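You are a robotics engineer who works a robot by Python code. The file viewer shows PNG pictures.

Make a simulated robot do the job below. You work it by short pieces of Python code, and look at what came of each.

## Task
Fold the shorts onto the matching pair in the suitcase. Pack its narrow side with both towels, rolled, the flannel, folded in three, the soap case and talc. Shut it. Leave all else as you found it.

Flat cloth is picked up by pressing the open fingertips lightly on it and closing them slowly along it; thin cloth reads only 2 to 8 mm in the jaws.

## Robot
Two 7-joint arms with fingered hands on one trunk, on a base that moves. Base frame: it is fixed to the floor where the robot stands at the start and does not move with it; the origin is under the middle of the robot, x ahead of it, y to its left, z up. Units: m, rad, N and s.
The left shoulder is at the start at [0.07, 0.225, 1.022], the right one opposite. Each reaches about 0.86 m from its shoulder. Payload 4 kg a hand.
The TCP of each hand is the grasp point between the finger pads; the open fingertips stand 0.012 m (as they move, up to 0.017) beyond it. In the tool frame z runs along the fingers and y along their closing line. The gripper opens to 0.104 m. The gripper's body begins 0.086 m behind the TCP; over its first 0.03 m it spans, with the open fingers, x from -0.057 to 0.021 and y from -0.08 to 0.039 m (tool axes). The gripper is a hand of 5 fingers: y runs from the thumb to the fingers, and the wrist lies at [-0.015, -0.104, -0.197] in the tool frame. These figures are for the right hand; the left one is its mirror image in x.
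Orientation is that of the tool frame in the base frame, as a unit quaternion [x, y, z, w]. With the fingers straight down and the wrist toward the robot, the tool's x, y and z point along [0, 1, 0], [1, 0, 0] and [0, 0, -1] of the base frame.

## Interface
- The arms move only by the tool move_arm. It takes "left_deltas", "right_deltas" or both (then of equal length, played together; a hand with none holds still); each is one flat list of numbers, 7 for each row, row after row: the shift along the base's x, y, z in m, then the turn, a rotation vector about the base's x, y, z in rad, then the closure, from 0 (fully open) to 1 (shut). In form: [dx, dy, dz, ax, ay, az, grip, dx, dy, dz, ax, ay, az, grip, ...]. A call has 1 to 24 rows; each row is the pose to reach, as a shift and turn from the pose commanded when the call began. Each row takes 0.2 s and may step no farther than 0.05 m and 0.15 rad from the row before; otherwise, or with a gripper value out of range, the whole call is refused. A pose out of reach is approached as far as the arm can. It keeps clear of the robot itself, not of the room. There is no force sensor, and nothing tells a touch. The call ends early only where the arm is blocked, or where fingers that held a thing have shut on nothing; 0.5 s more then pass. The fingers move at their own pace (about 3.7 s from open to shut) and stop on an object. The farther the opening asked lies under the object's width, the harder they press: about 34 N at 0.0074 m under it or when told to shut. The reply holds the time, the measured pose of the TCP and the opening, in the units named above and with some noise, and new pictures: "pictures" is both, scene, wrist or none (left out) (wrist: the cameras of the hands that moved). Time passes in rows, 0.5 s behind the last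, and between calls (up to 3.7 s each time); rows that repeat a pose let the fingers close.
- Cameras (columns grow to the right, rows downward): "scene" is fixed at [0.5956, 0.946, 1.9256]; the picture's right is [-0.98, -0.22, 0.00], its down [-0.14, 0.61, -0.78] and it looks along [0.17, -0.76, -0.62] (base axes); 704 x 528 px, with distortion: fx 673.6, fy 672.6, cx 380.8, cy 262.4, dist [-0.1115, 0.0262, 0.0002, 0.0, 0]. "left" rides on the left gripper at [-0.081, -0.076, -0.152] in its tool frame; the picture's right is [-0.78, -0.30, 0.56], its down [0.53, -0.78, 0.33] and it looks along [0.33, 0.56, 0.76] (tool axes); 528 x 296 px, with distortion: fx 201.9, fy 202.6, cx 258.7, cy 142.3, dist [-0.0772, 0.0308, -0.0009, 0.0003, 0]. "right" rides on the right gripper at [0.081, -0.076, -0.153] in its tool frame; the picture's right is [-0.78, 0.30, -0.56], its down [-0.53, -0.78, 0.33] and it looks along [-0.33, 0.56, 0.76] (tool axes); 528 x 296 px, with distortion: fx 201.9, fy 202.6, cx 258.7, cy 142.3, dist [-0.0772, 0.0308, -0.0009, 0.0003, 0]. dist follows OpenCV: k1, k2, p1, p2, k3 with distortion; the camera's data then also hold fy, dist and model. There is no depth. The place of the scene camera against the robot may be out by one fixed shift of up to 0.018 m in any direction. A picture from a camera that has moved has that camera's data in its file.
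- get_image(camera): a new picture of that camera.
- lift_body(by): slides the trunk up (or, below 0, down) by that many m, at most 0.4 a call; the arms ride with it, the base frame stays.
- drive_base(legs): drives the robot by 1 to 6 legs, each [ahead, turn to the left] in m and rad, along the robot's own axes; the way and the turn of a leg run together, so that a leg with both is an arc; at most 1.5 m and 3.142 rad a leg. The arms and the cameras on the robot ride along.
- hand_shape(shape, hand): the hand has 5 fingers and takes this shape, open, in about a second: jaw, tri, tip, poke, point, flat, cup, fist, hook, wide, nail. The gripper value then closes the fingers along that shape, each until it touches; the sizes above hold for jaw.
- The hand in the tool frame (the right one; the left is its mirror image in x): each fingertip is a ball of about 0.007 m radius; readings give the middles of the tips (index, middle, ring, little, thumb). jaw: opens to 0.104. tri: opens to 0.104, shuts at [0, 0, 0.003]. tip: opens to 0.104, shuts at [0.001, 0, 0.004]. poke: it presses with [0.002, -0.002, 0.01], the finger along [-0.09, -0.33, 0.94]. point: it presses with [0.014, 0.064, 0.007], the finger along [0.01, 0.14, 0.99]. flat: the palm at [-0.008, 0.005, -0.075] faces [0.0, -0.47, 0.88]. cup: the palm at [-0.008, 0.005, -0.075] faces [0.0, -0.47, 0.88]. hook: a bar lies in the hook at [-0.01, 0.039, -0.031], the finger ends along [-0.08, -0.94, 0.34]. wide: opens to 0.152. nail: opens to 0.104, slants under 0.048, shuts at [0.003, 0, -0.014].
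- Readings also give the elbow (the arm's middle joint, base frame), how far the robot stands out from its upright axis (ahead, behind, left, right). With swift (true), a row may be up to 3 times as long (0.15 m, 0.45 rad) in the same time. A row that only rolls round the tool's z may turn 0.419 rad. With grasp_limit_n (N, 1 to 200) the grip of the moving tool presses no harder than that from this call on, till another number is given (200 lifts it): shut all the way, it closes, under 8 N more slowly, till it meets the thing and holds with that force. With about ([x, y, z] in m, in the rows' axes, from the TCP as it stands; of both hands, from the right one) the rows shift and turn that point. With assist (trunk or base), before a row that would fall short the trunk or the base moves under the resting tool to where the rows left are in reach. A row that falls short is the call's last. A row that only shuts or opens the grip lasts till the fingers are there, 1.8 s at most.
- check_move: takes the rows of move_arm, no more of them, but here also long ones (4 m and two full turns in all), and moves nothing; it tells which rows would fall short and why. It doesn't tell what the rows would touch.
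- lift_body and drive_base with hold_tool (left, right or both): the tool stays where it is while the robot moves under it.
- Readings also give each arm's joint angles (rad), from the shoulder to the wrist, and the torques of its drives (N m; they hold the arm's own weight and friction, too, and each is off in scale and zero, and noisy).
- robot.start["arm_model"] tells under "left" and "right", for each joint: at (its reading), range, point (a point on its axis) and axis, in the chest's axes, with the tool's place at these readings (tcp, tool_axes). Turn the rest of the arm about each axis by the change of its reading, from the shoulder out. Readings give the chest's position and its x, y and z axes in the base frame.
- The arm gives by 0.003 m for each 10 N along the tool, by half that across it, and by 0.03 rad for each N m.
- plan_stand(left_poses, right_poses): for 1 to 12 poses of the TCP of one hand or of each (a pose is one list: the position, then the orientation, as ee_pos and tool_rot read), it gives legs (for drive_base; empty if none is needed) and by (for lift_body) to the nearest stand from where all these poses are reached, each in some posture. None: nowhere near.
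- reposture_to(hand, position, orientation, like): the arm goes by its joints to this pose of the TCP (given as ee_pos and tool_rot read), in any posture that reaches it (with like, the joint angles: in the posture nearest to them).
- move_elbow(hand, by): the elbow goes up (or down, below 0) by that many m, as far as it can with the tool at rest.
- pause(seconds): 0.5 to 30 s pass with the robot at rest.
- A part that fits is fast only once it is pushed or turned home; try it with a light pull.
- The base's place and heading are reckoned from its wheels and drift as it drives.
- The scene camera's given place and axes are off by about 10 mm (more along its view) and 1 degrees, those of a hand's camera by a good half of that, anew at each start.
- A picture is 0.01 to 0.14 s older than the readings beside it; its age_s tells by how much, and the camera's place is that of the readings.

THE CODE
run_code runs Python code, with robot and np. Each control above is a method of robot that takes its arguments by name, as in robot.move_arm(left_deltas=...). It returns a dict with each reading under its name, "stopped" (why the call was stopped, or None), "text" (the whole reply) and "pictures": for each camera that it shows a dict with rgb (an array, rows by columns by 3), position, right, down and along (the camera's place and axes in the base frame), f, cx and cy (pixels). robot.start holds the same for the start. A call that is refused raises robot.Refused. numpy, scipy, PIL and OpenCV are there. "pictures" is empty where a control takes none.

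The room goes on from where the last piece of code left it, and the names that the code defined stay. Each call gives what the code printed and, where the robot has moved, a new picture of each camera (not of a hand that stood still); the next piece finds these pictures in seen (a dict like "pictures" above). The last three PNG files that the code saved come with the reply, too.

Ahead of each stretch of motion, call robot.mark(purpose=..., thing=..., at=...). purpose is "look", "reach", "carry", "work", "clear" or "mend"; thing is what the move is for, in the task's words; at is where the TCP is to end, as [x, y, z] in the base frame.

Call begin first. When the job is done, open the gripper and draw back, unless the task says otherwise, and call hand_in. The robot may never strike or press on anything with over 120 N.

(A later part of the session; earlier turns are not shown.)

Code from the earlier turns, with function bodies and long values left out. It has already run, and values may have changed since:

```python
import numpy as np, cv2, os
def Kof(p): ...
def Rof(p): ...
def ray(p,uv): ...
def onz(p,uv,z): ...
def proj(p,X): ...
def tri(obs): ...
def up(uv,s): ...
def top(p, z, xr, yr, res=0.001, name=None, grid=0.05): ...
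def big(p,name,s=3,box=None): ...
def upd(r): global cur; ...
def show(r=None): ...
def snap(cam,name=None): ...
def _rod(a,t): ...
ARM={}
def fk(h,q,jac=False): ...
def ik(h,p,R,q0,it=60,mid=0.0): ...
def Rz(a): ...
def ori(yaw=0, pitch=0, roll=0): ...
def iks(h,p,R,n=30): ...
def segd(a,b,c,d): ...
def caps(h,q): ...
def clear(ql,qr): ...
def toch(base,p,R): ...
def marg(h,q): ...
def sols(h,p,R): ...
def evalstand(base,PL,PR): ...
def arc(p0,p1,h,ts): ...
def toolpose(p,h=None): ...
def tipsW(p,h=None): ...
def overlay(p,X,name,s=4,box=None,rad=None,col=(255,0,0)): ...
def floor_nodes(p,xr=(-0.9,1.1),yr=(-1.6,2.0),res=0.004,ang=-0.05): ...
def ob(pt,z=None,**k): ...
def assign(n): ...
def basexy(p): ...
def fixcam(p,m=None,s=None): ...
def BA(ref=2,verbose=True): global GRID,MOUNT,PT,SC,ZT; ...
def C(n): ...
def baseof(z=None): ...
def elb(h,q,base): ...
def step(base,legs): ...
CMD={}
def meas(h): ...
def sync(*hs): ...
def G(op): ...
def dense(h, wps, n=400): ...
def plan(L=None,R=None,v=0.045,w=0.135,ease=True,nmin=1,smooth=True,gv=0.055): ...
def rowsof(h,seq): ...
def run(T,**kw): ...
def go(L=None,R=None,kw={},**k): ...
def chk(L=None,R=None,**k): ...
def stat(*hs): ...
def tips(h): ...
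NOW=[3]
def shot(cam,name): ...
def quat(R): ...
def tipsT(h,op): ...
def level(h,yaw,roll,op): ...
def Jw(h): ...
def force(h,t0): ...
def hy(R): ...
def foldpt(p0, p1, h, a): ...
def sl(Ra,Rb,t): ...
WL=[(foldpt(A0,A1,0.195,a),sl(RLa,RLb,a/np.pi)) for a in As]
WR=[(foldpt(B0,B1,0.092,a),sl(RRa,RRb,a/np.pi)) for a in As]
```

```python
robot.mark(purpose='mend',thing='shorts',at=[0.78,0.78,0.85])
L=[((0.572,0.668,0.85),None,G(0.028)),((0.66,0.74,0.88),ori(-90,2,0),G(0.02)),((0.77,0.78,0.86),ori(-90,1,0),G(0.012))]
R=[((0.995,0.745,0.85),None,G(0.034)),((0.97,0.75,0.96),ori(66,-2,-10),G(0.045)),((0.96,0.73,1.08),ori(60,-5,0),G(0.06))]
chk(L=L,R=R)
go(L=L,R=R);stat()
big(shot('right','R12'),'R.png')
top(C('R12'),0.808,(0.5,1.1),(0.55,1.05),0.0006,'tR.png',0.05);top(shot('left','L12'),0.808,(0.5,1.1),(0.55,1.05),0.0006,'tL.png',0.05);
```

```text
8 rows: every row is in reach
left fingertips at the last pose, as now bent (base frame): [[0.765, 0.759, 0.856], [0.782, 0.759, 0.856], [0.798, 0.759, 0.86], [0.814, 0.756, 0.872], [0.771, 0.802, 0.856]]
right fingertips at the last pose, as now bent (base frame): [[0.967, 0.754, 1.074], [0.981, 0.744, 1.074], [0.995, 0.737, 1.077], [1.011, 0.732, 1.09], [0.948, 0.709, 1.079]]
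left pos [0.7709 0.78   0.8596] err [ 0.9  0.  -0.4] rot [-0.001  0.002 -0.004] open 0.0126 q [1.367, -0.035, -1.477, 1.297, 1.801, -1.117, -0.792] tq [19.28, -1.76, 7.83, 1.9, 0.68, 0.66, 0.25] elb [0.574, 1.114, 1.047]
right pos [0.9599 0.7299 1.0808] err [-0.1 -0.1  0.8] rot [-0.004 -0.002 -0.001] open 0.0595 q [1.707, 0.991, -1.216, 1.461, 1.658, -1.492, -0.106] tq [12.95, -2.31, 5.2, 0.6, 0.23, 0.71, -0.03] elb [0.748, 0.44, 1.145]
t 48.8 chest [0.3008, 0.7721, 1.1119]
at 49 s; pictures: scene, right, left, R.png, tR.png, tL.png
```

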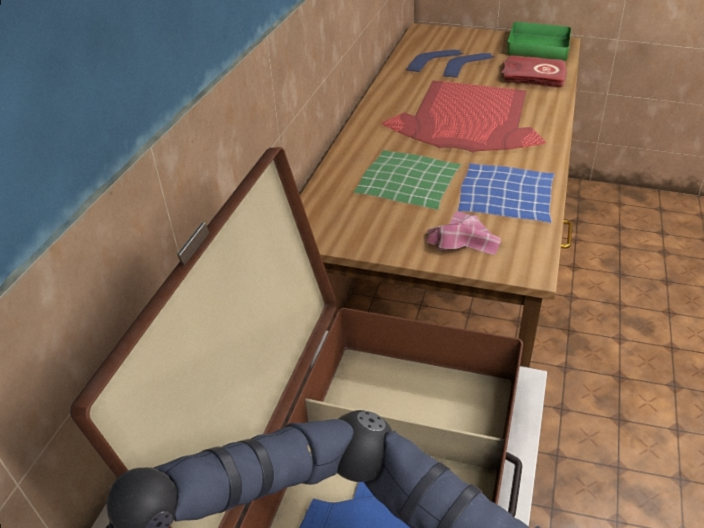

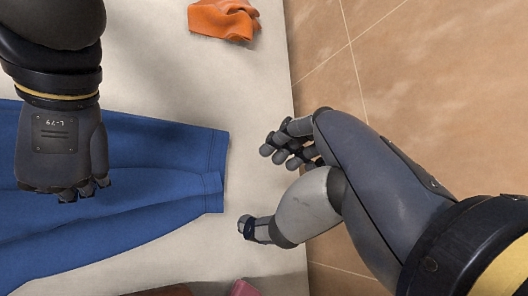

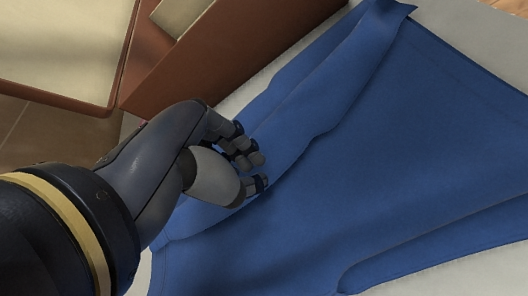

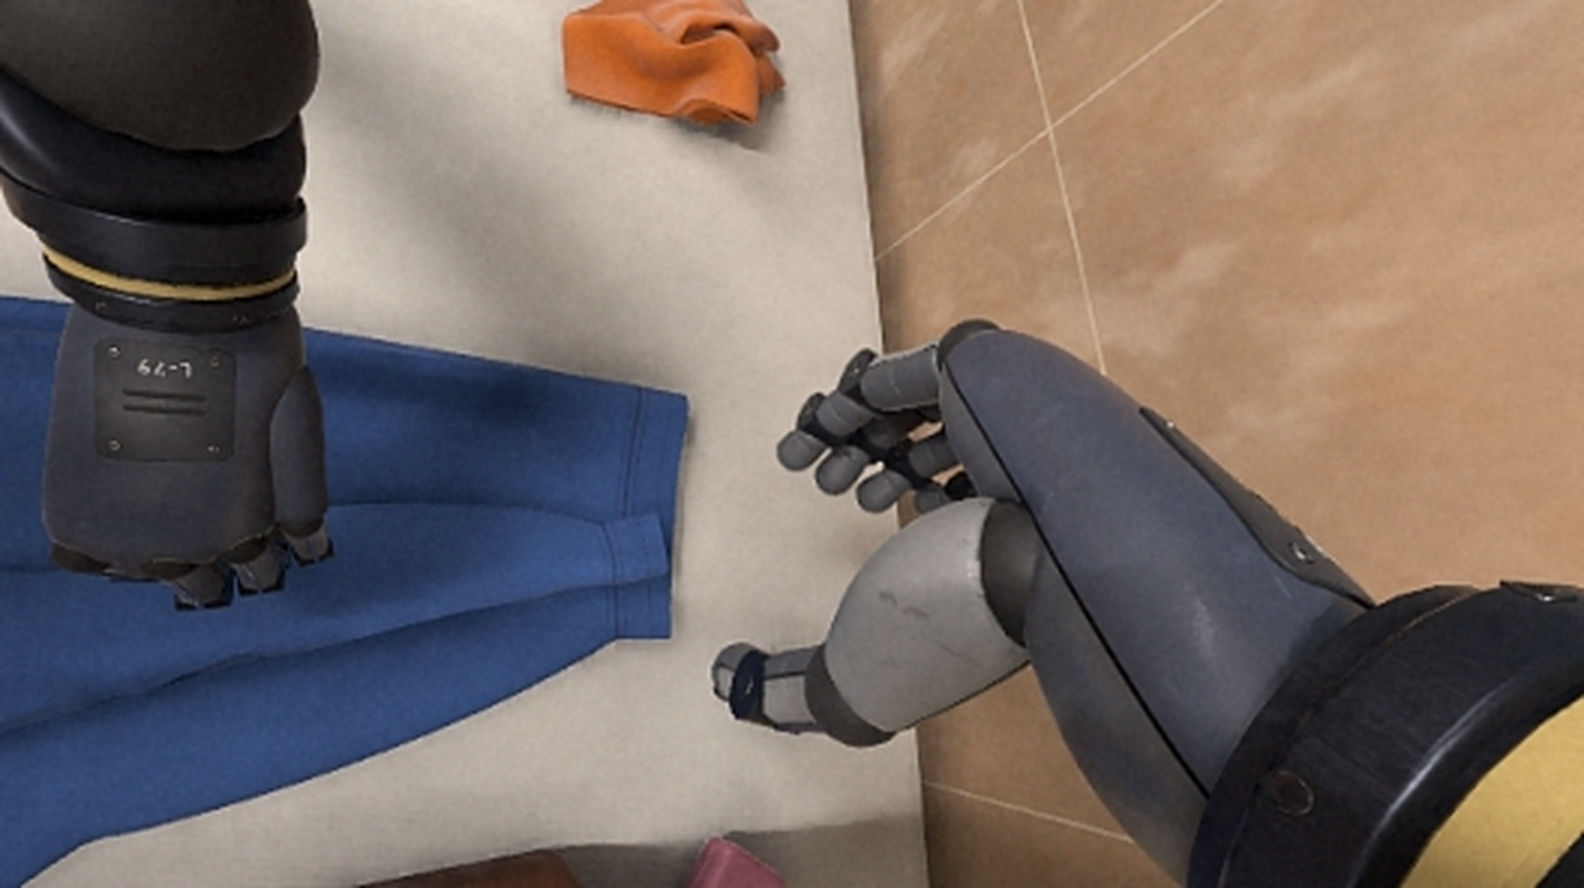

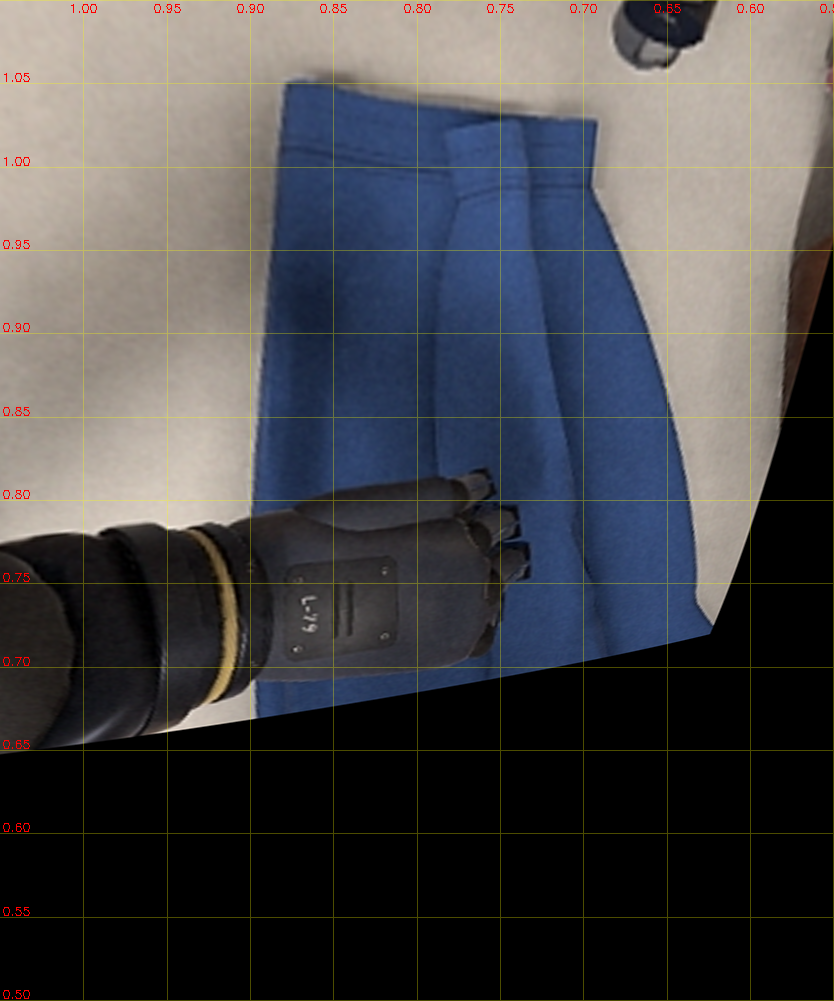

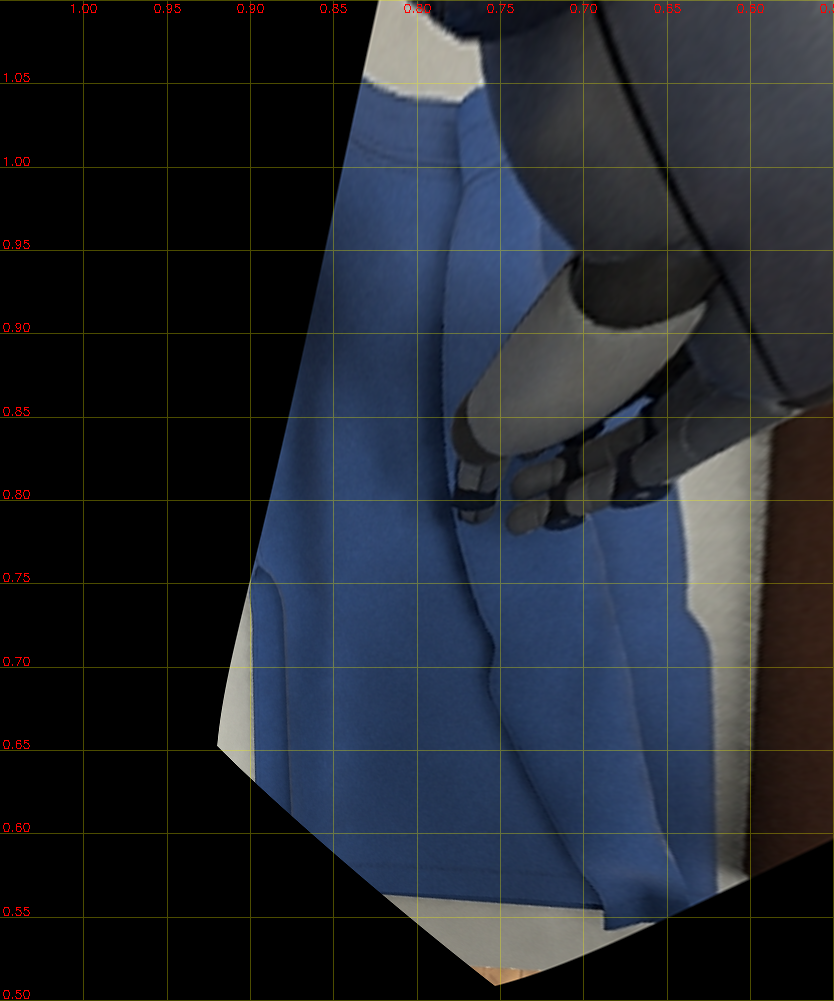

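```python
Rs=ori(-91,-4,0);T=tipsT('left',0.012)@Rs.T;d=-T[:,2].min()+0.007;print(T[:,2],d)
z=0.8068+d
robot.mark(purpose='mend',thing='shorts',at=[0.775,0.65,z])
go(L=[((0.778,0.781,z+0.012),Rs),((0.778,0.780,z),),((0.777,0.73,z),)],v=0.015,smooth=False);stat('left')
big(shot('left','L13'),'L.png')
top(shot('right','R13'),0.808,(0.5,1.1),(0.55,1.05),0.0006,'tR.png',0.05);top(C('L13'),0.808,(0.5,1.1),(0.55,1.05),0.0006,'tL.png',0.05);
```

```text
[-0.0049 -0.0049 -0.0009  0.0108 -0.0018] 0.011911041654461751
left pos [0.7776 0.7305 0.8194] err [0.6 0.5 0.7] rot [-0.004  0.001 -0.003] open 0.0112 q [1.34, -0.225, -1.555, 1.115, 1.74, -1.098, -0.792] tq [16.64, -2.71, 6.82, 2.22, 0.7, 0.63, 0.2] elb [0.588, 1.053, 1.04]
t 50.9 chest [0.3007, 0.7725, 1.112]
at 51 s; pictures: scene, left, L.png, tR.png, tL.png
```

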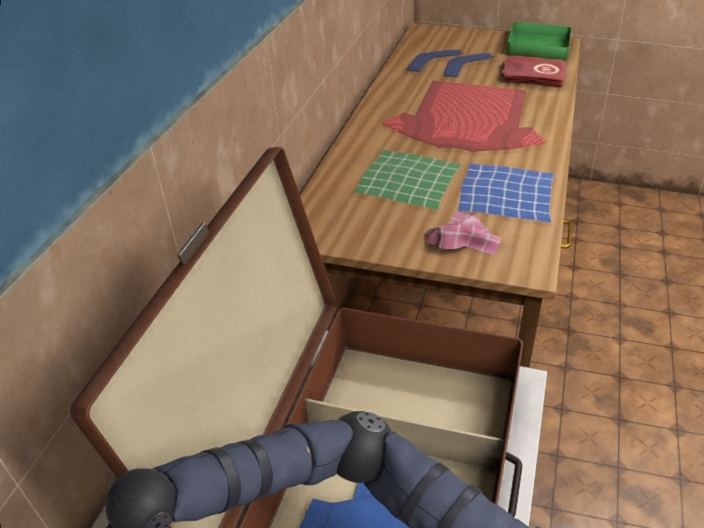

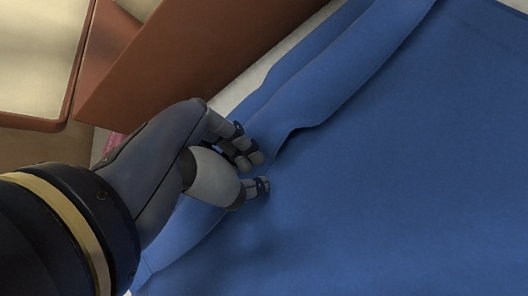

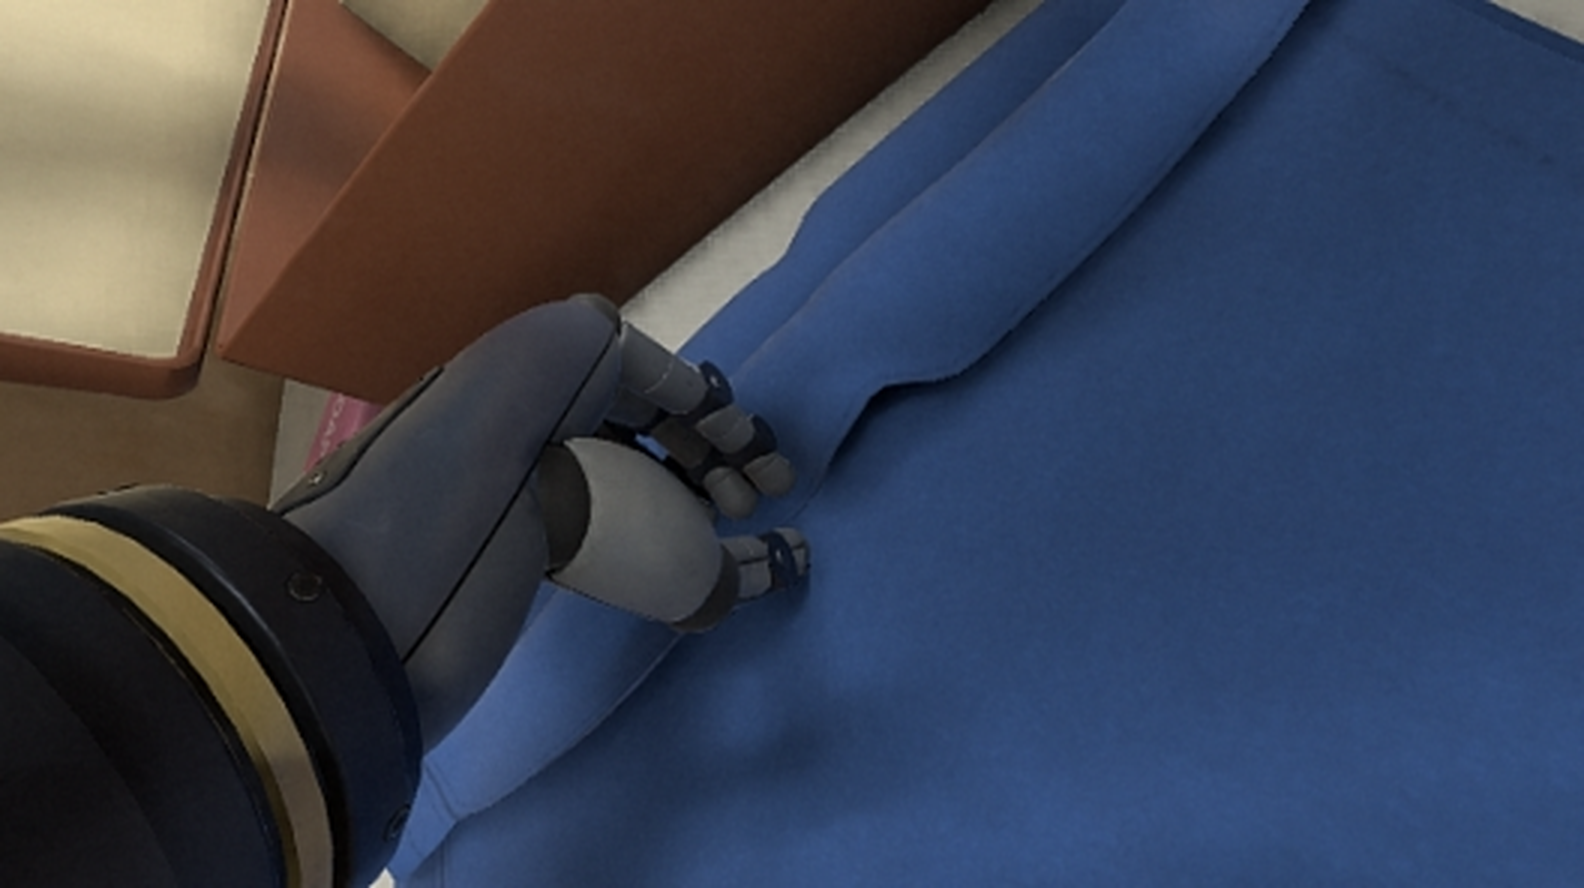

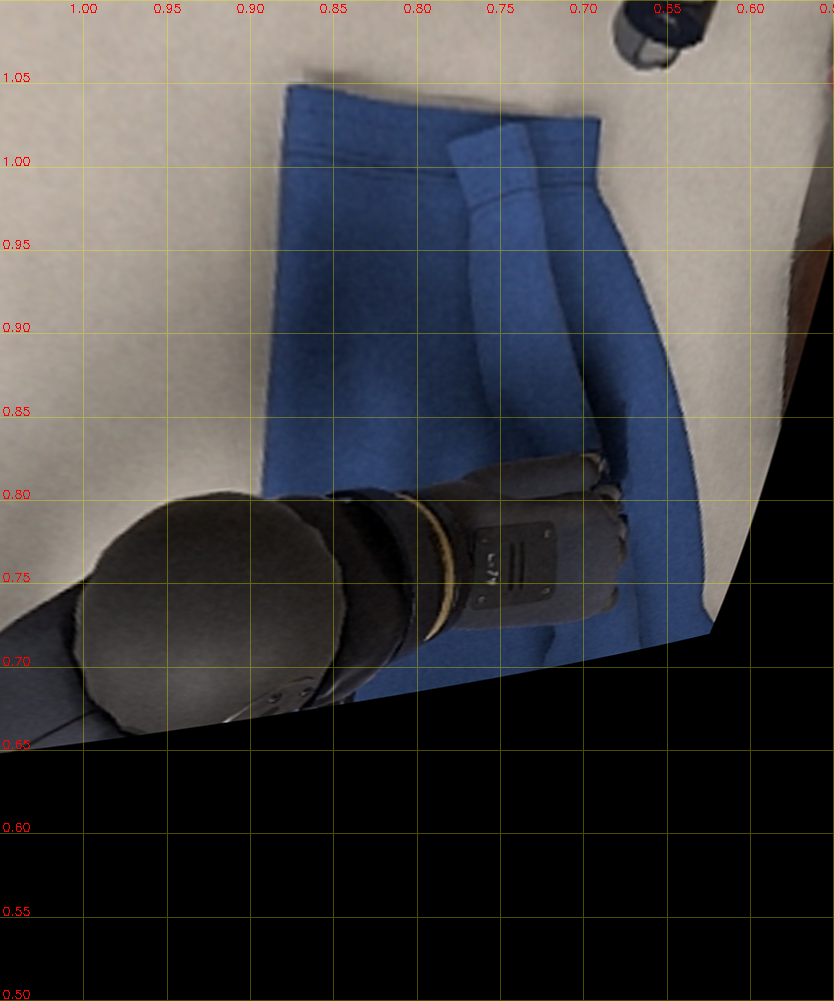

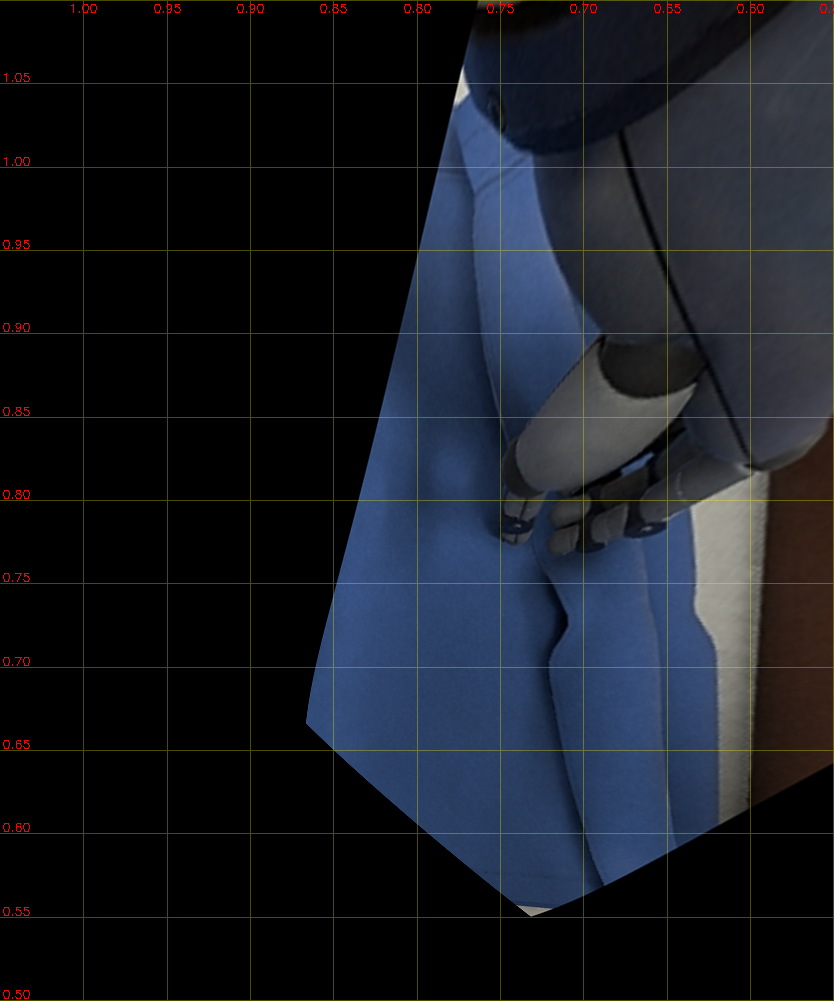

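```python
Rs2=ori(-93,0,0);z2=0.8068+0.011
go(L=[((0.775,0.69,z2+0.0005),ori(-92,-2,0)),((0.773,0.643,z2),Rs2)],v=0.02,smooth=False);stat('left')
big(shot('left','L14'),'L.png')
top(shot('right','R14'),0.808,(0.5,1.1),(0.55,1.05),0.0006,'tR.png',0.05);
```

```text
STOP None {'left': np.float64(0.0327734648763294)} time: 52.2
left_ee_pos: [0.775, 0.6757, 0.8187]
left_tool_rot: [1.0, -0.02, 0.0, -0.012]
left_opening: 0.0115
left_shape: jaw
left_fingertips: [[-0.006, 0.0124, 0.0039], [0.0113, 0.0135, 0.0042], [0.0266, 0.0142, -0.0003], [0.0427, 0.0143, -0.0121], [0.0005, -0.0137, 0.0027]]
left_joint angles: [1.304, -0.358, -1.536, 0.995, 1.73, -1.08, -0.815]
left_joint torques: [15.36, -3.24, 6.19, 2.19, 0.7, 0.59, 0.2]
left_elbow: [0.589, 1.008, 1.033]
left hand out of reach, approached as far as the arm can: row 4 (row 4: the arm would meet the robot's body; short by 0.007 m and 0.0 rad)
right_ee_pos: [0
left pos [0.775  0.6757 0.8187] err [0. 0. 0.] rot [0. 0. 0.] open 0.0115 q [1.304, -0.358, -1.536, 0.995, 1.73, -1.08, -0.815] tq [15.36, -3.24, 6.19, 2.19, 0.7, 0.59, 0.2] elb [0.589, 1.008, 1.033]
t 52.2 chest [0.3007, 0.7724, 1.112]
at 53 s; pictures: scene, left, L.png, tR.png
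```

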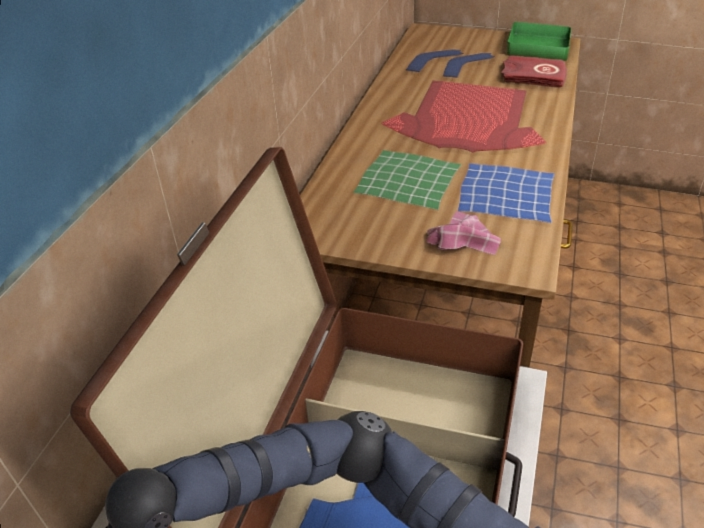

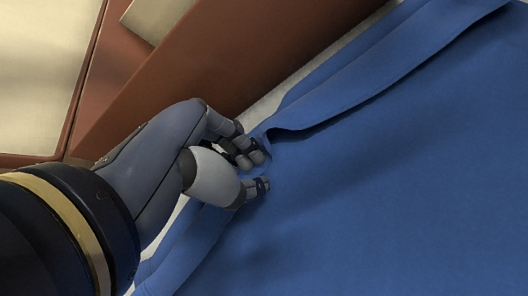

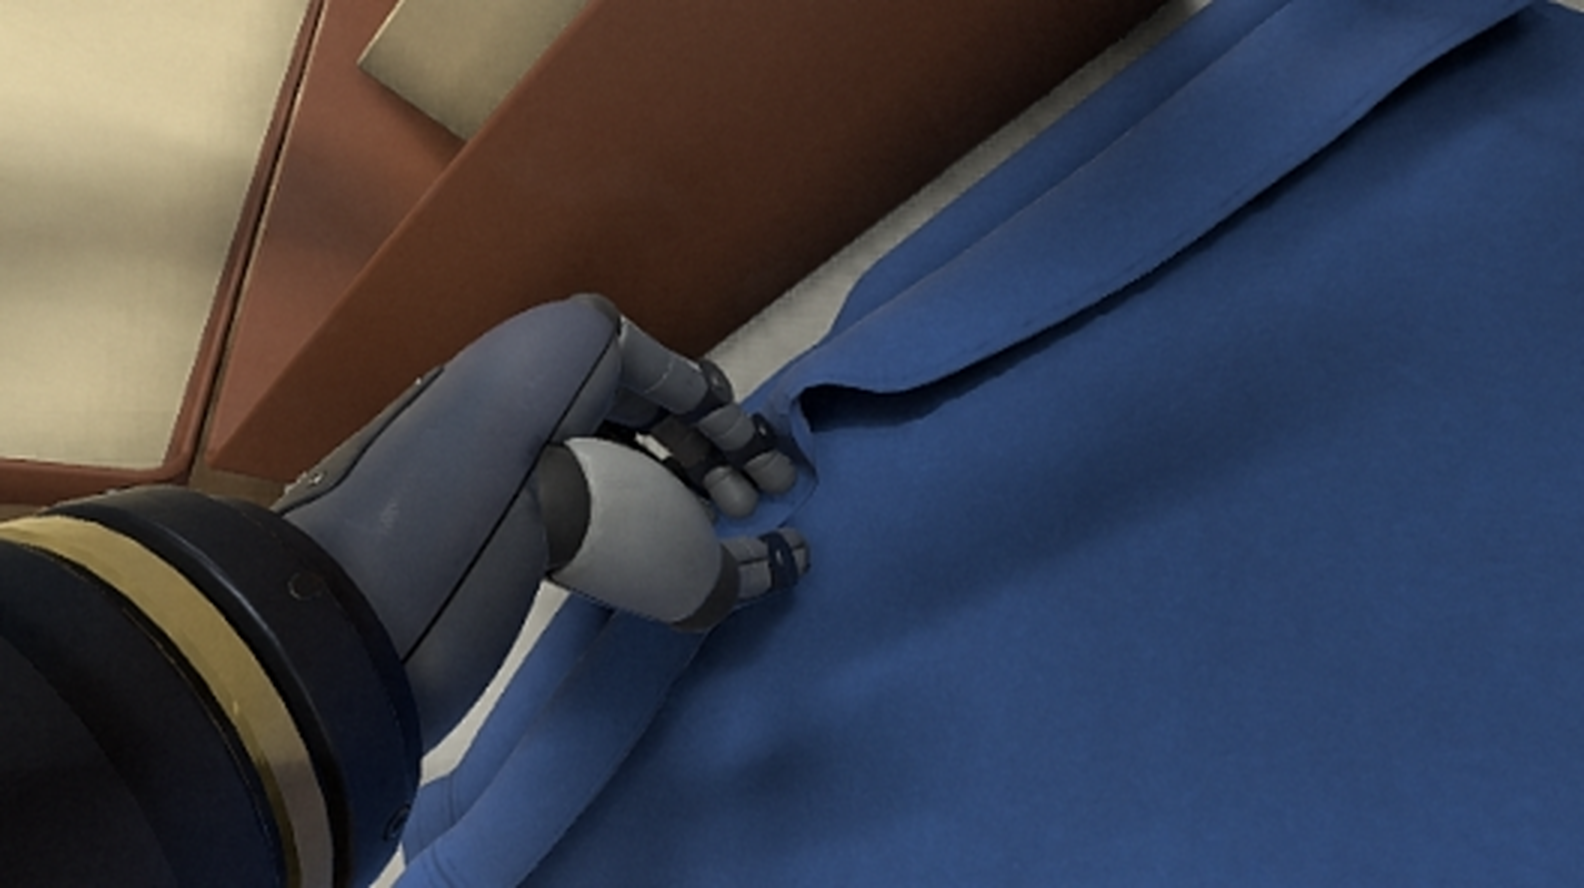

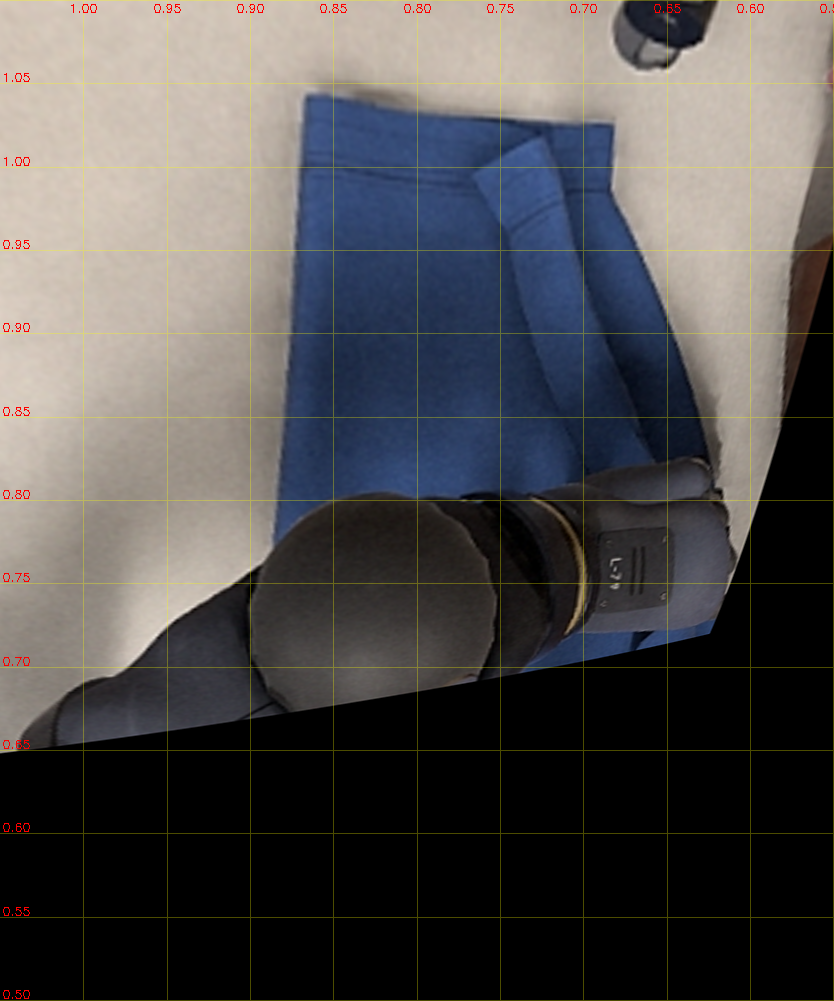

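```python
p=CMD['left'][0].copy()
go(L=[((p[0]-0.001,p[1]+0.002,0.8192),ori(-92,-1.5,0),G(0.09))],gv=0.1);stat('left')
print(tips('left'))
big(shot('left','L15'),'L.png')
top(shot('right','R15'),0.808,(0.5,1.1),(0.55,1.05),0.0006,'tR.png',0.05);
```

```text
left pos [0.7742 0.6773 0.8184] err [ 0.2 -0.4 -0.8] rot [-0.002  0.001 -0.005] open 0.0909 q [1.304, -0.349, -1.538, 1.007, 1.728, -1.08, -0.81] tq [16.65, -3.7, 6.73, 2.0, 0.76, 0.42, 0.19] elb [0.589, 1.0111, 1.033]
t 56.5 chest [0.3009, 0.7722, 1.112]
[[0.7661 0.6239 0.8127]
 [0.7834 0.6247 0.8134]
 [0.7991 0.6231 0.8182]
 [0.8149 0.6237 0.8329]
 [0.7762 0.7307 0.8165]]
at 57 s; pictures: scene, left, L.png, tR.png
```

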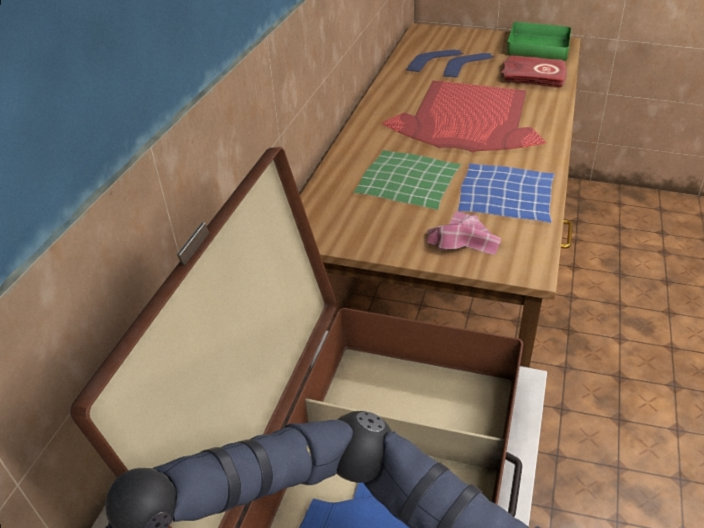

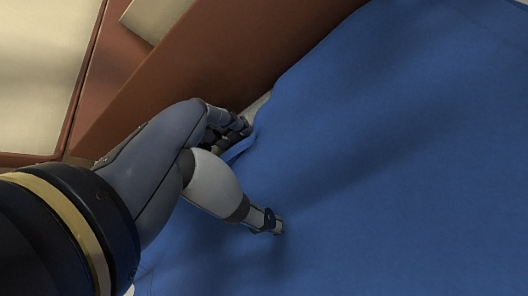

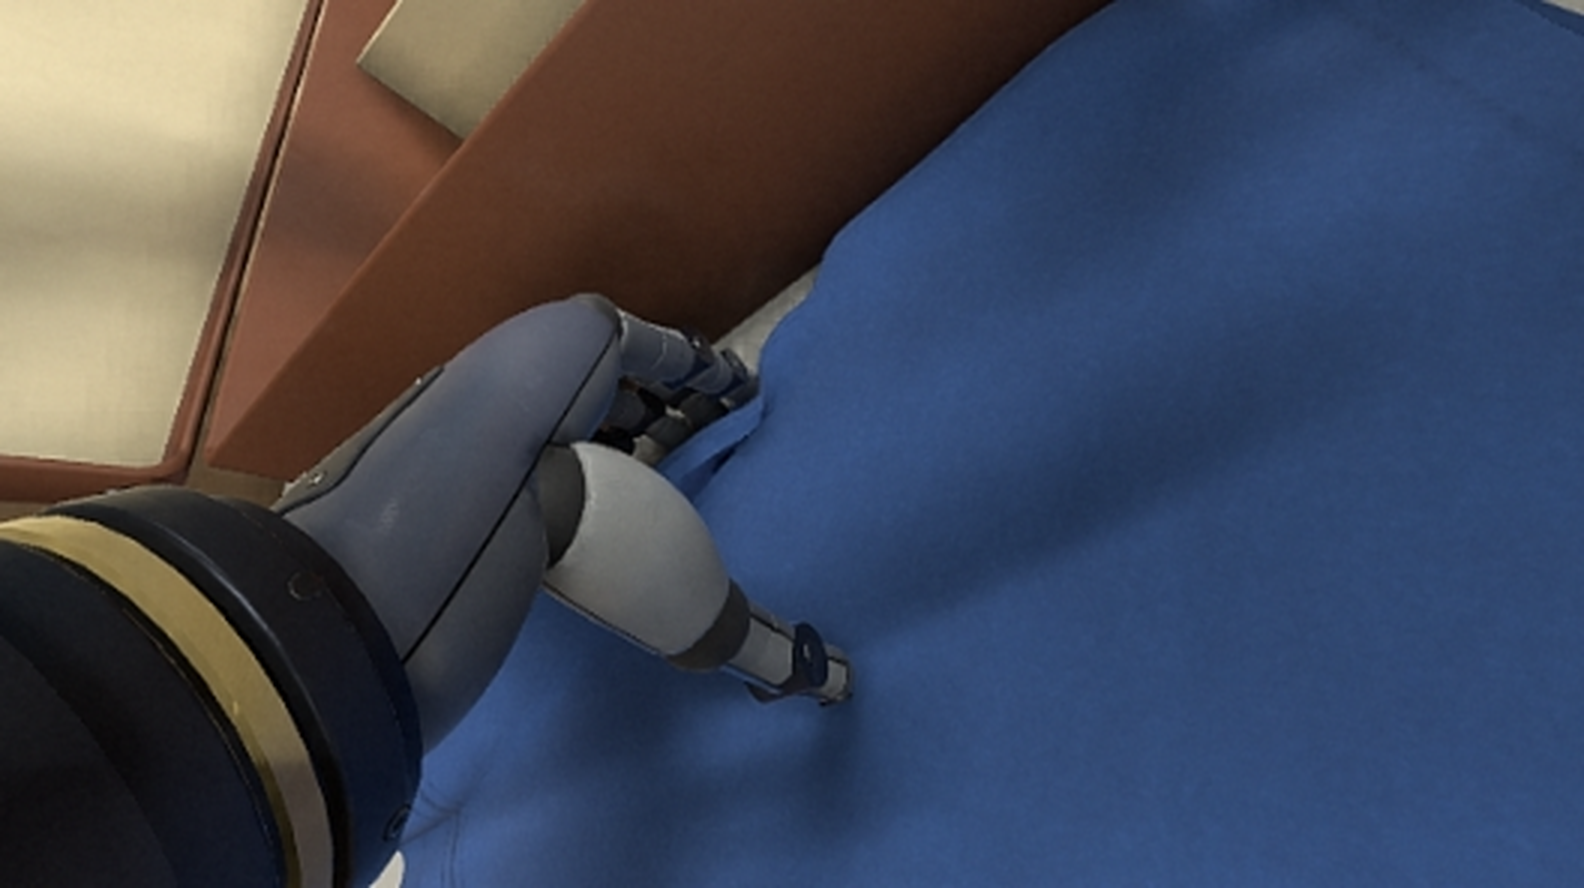

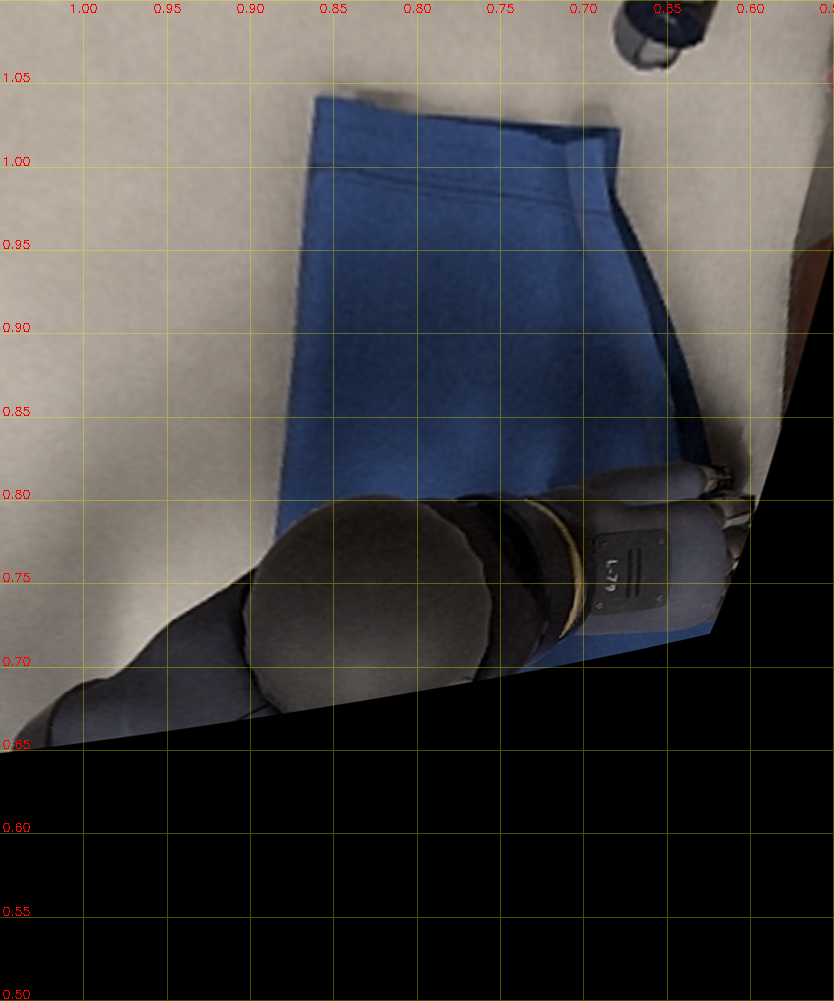

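```python
def marg2(h,q):
    rg=ARM[h]['rg'].copy();rg[1,0]=-0.33;rg[3,0]=0.3;return np.minimum(q-rg[:,0],rg[:,1]-q).min()
marg=marg2
OL=ori(-4-12,0,-5);OR=ori(-4+12,0,5)
PL=[((0.785,0.855,0.815),OL),((0.80,0.855,1.22),OL),((0.87,0.50,1.22),OL),((0.87,0.50,1.08),OL),((0.64,0.52,0.85),OL)]
PR=[((0.772,0.665,0.815),OR),((0.79,0.665,1.22),OR),((0.86,0.31,1.22),OR),((0.86,0.31,1.08),OR),((0.63,0.33,0.85),OR)]
res=[]
for d in(-0.08,-0.12,-0.16,-0.2,-0.25):
  for a1 in(0,0.4,0.7):
    for th in(-0.05,-0.2,-0.35):
      for bz in(1.112,1.2):
        b=step(baseof(bz),[(0,a1),(d,0)]);b=(b[0],b[1],th,bz)
        w,det=evalstand(b,PL,PR)
        if w>-9: res.append((round(float(w),3),d,a1,th,bz,np.round(b[:2],2).tolist(),[round(float(min(marg('left',x[1]),marg('right',x[2]))),2) for x in det]))
for r in sorted(res,key=lambda r:-min(r[-1]))[:15]:print(r)
```

```text
(0.04, -0.08, 0.4, -0.35, 1.2, [0.25, 0.71], [0.39, 0.39, 0.49, 0.62, 0.49])
(0.04, -0.08, 0.7, -0.2, 1.2, [0.27, 0.7], [0.46, 0.53, 0.38, 0.45, 0.35])
(0.04, -0.12, 0.4, -0.2, 1.2, [0.22, 0.68], [0.48, 0.47, 0.36, 0.35, 0.37])
(0.04, -0.16, 0.4, -0.2, 1.2, [0.19, 0.65], [0.34, 0.34, 0.4, 0.51, 0.49])
(0.04, -0.16, 0.7, -0.2, 1.2, [0.23, 0.63], [0.32, 0.34, 0.4, 0.64, 0.34])
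(0.04, -0.12, 0.7, -0.2, 1.2, [0.25, 0.66], [0.48, 0.47, 0.39, 0.55, 0.3])
(0.04, -0.08, 0.4, -0.2, 1.2, [0.25, 0.71], [0.53, 0.55, 0.3, 0.28, 0.4])
(0.04, -0.12, 0.4, -0.35, 1.2, [0.22, 0.68], [0.27, 0.27, 0.34, 0.66, 0.5])
(0.04, -0.08, 0.7, -0.2, 1.112, [0.27, 0.7], [0.32, 0.37, 0.26, 0.41, 0.25])
(0.04, -0.2, 0.7, -0.05, 1.2, [0.22, 0.59], [0.39, 0.26, 0.4, 0.49, 0.25])
(0.04, -0.12, 0.7, -0.35, 1.2, [0.25, 0.66], [0.29, 0.27, 0.45, 0.77, 0.24])
(0.04, -0.16, 0.7, -0.05, 1.2, [0.23, 0.63], [0.55, 0.53, 0.32, 0.41, 0.24])
(0.04, -0.25, 0.7, -0.05, 1.2, [0.2, 0.55], [0.24, 0.24, 0.49, 0.58, 0.28])
(0.04, -0.12, 0.7, -0.05, 1.2, [0.25, 0.66], [0.59, 0.53, 0.23, 0.32, 0.25])
(0.04, -0.12, 0.7, -0.2, 1.112, [0.25, 0.66], [0.39, 0.37, 0.29, 0.51, 0.23])
at 57 s; pictures: none, as the robot has not moved
```

```python
res=[]
for d in(-0.06,-0.08,-0.10,-0.12,-0.15):
    for th in(-0.2,-0.28,-0.35,-0.42):
      for bz in(1.112,1.16,1.2):
        b=step(baseof(bz),[(d,0)]);b=(b[0],b[1],th,bz)
        w,det=evalstand(b,PL,PR)
        if w>-9: res.append((round(float(w),3),d,th,bz,np.round(b[:2],2).tolist(),[round(float(min(marg('left',x[1]),marg('right',x[2]))),2) for x in det]))
for r in sorted(res,key=lambda r:-min(r[-1]))[:8]:print(r)
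```

```text
(0.04, -0.06, -0.35, 1.2, [0.25, 0.75], [0.43, 0.45, 0.34, 0.51, 0.46])
(0.04, -0.08, -0.28, 1.2, [0.23, 0.74], [0.54, 0.52, 0.31, 0.31, 0.34])
(0.04, -0.06, -0.28, 1.2, [0.25, 0.75], [0.48, 0.5, 0.31, 0.3, 0.39])
(0.04, -0.06, -0.28, 1.16, [0.25, 0.75], [0.41, 0.43, 0.25, 0.28, 0.34])
(0.04, -0.1, -0.28, 1.2, [0.21, 0.73], [0.47, 0.46, 0.2, 0.32, 0.37])
(0.04, -0.06, -0.2, 1.2, [0.25, 0.75], [0.54, 0.55, 0.16, 0.27, 0.31])
(0.04, -0.08, -0.35, 1.2, [0.23, 0.74], [0.42, 0.42, 0.16, 0.52, 0.31])
(0.04, -0.08, -0.2, 1.2, [0.23, 0.74], [0.58, 0.57, 0.15, 0.27, 0.29])
at 57 s; pictures: none, as the robot has not moved
```

```python
robot.mark(purpose='reach',thing='shorts',at=[0.785,0.865,0.93])
L=[((0.775,0.69,0.85),None,G(0.085)),((0.78,0.79,0.92),ori(-70,0,0),G(0.08)),((0.785,0.885,0.94),ori(-35,0,-5),G(0.07)),((0.785,0.885,0.94),OL,G(0.07))]
R=[((0.94,0.71,1.08),ori(55,-5,0),G(0.06)),((0.88,0.665,1.06),ori(35,0,0),G(0.065)),((0.80,0.66,1.0),ori(15,0,5),G(0.07)),((0.775,0.675,0.95),OR,G(0.07))]
chk(L=L,R=R)
ok=go(L=L,R=R);stat()
if ok:
    r=upd(robot.lift_body(by=0.085,hold_tool='both'));print(r['stopped'])
    r=upd(robot.drive_base(legs=[[-0.05,0],[-0.015,-0.77]],hold_tool='both'));print(r['stopped'],r['text'][-500:]);stat();sync();NOW[0]=4
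    big(shot('left','L16'),'L.png');big(shot('right','R16'),'R.png')
```

```text
12 rows: right hand would fall short: row 11, 12 (row 11: joint 4 at its end (1 is at the shoulder); short by 0.013 m and 0.017 rad; the last pose is in reach with the trunk moved by -0.1 m; with assist the robot looks for a place from which the rows are in reach)
left fingertips at the last pose, as now bent (base frame): [[0.833, 0.865, 0.936], [0.838, 0.881, 0.934], [0.844, 0.897, 0.937], [0.846, 0.913, 0.951], [0.734, 0.9, 0.936]]
right fingertips at the last pose, as now bent (base frame): [[0.811, 0.686, 0.947], [0.813, 0.669, 0.945], [0.816, 0.652, 0.947], [0.82, 0.637, 0.958], [0.738, 0.67, 0.947]]
STOP None {'left': np.float64(0.0012206555615732904), 'right': np.float64(0.02576451047468205)} time: 59.5
left_ee_pos: [0.7857, 0.8856, 0.9392]
left_tool_rot: [0.817, 0.575, -0.037, 0.027]
left_opening: 0.0688
left_shape: jaw
left_fingertips: [[-0.0059, 0.0422, 0.0038], [0.0109, 0.0417, 0.0034], [0.0278, 0.0429, -0.0004], [0.0433, 0.0453, -0.0134], [0.0001, -0.0425, 0.0026]]
left_joint angles: [1.646, 0.293, -1.581, 1.784, 1.241, -1.037, 0.85]
left_joint torques: [18.83, -0.96, 9.09, 0.58, -0.25, 0.54, 0.13]
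left_elbow: [0.526, 1.211, 1.134]
right_ee_pos: [0.7854, 0.6668, 0.9721]
right_tool_rot: [0.638, 0.769, 0.023, -0.034]
right_opening: 0.0706
right_shape: jaw
right_fingertips: [[0.0
left pos [0.7857 0.8856 0.9392] err [0. 0. 0.] rot [0. 0. 0.] open 0.0688 q [1.646, 0.293, -1.581, 1.784, 1.241, -1.037, 0.85] tq [18.83, -0.96, 9.09, 0.58, -0.25, 0.54, 0.13] elb [0.526, 1.211, 1.134]
right pos [0.7854 0.6668 0.9721] err [0. 0. 0.] rot [0. 0. 0.] open 0.0706 q [1.529, 1.518, -1.262, 2.51, 1.201, -1.456, 1.278] tq [5.17, 0.24, 4.11, -0.57, -0.77, 0.44, -0.1] elb [0.632, 0.317, 1.115]
t 59.5 chest [0.3009, 0.7723, 1.1106]
at 60 s; pictures: scene, right, left
```

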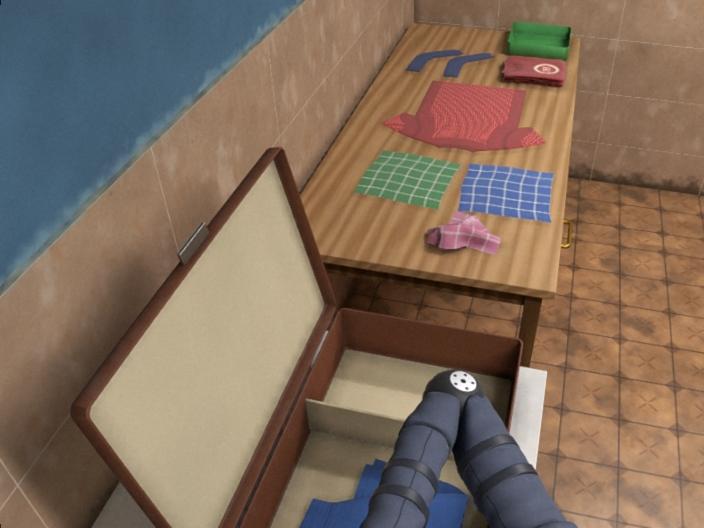

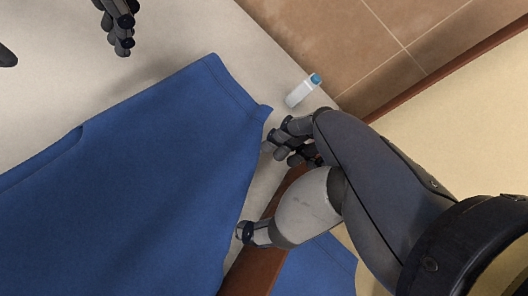

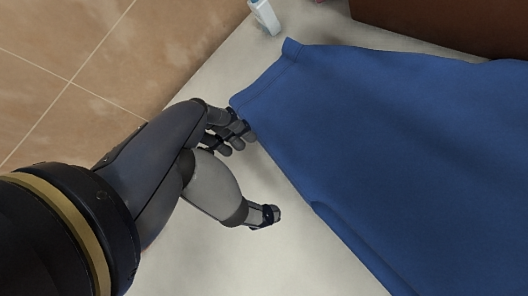

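```python
def cgo(L=None,R=None,kw={},**k):
    T=plan(L,R,**k);n=len(next(iter(T.values())));idx=np.unique(np.linspace(0,n-1,min(n,24)).round().astype(int))
    r=robot.check_move(**{h+'_deltas':rowsof(h,[s[i] for i in idx]) for h,s in T.items()})
    if 'every row is in reach' not in r['text'] or 'fall short' in r['text']:
        print('NOT RUN',n,r['text'][:600]);return False
    return run(T,**kw)
r=upd(robot.drive_base(legs=[[-0.05,0],[-0.015,-0.77]],hold_tool='both'));print(r['stopped'],r['text'][-300:])
r=upd(robot.lift_body(by=0.085,hold_tool='both'));print(r['stopped']);stat();sync();NOW[0]=4;print(baseof())
big(shot('left','L16'),'L.png')
top(shot('right','R16'),0.806,(0.5,1.2),(0.5,1.05),0.0007,'tR.png',0.05);top(C('L16'),0.806,(0.5,1.2),(0.5,1.05),0.0007,'tL.png',0.05);
```

```text
None 0.02]
right_elbow: [0.52, 0.355, 1.117]
trunk travel left (down, up): [-0.608, 0.332]
robot x, y, heading: [0.2448, 0.7531, -0.352]
stands out: [0.62, 0.27, 0.62, 0.34]
chest position: [0.2419, 0.7512, 1.1126]
chest axes: [[0.9405, -0.3397, -0.0002], [0.3397, 0.9405, -0.0003], [0.0003, 0.0002, 1.0]]
None
left pos [0.7877 0.8769 0.938 ] err [ 2.  -8.7 -1.2] rot [ 0.002 -0.001 -0.022] open 0.0688 q [1.47, 1.405, -1.689, 2.21, 0.93, -0.932, 1.028] tq [9.55, 0.26, 8.01, 1.68, -0.14, 0.49, 0.14] elb [0.562, 1.217, 1.187]
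right pos [0.7848 0.6592 0.971 ] err [-0.6 -7.6 -1.1] rot [-0.001 -0.001 -0.013] open 0.0706 q [1.443, 0.232, -1.506, 1.63, 0.979, -1.162, 0.99] tq [16.11, -1.78, 5.57, 1.75, -0.52, 0.46, -0.07] elb [0.516, 0.353, 1.157]
t 70.0 chest [0.2418, 0.7511, 1.1967]
(0.2418, 0.7511, np.float64(-0.34648138776430787), 1.1967)
at 70 s; pictures: scene, right, left, L.png, tR.png, tL.png
```

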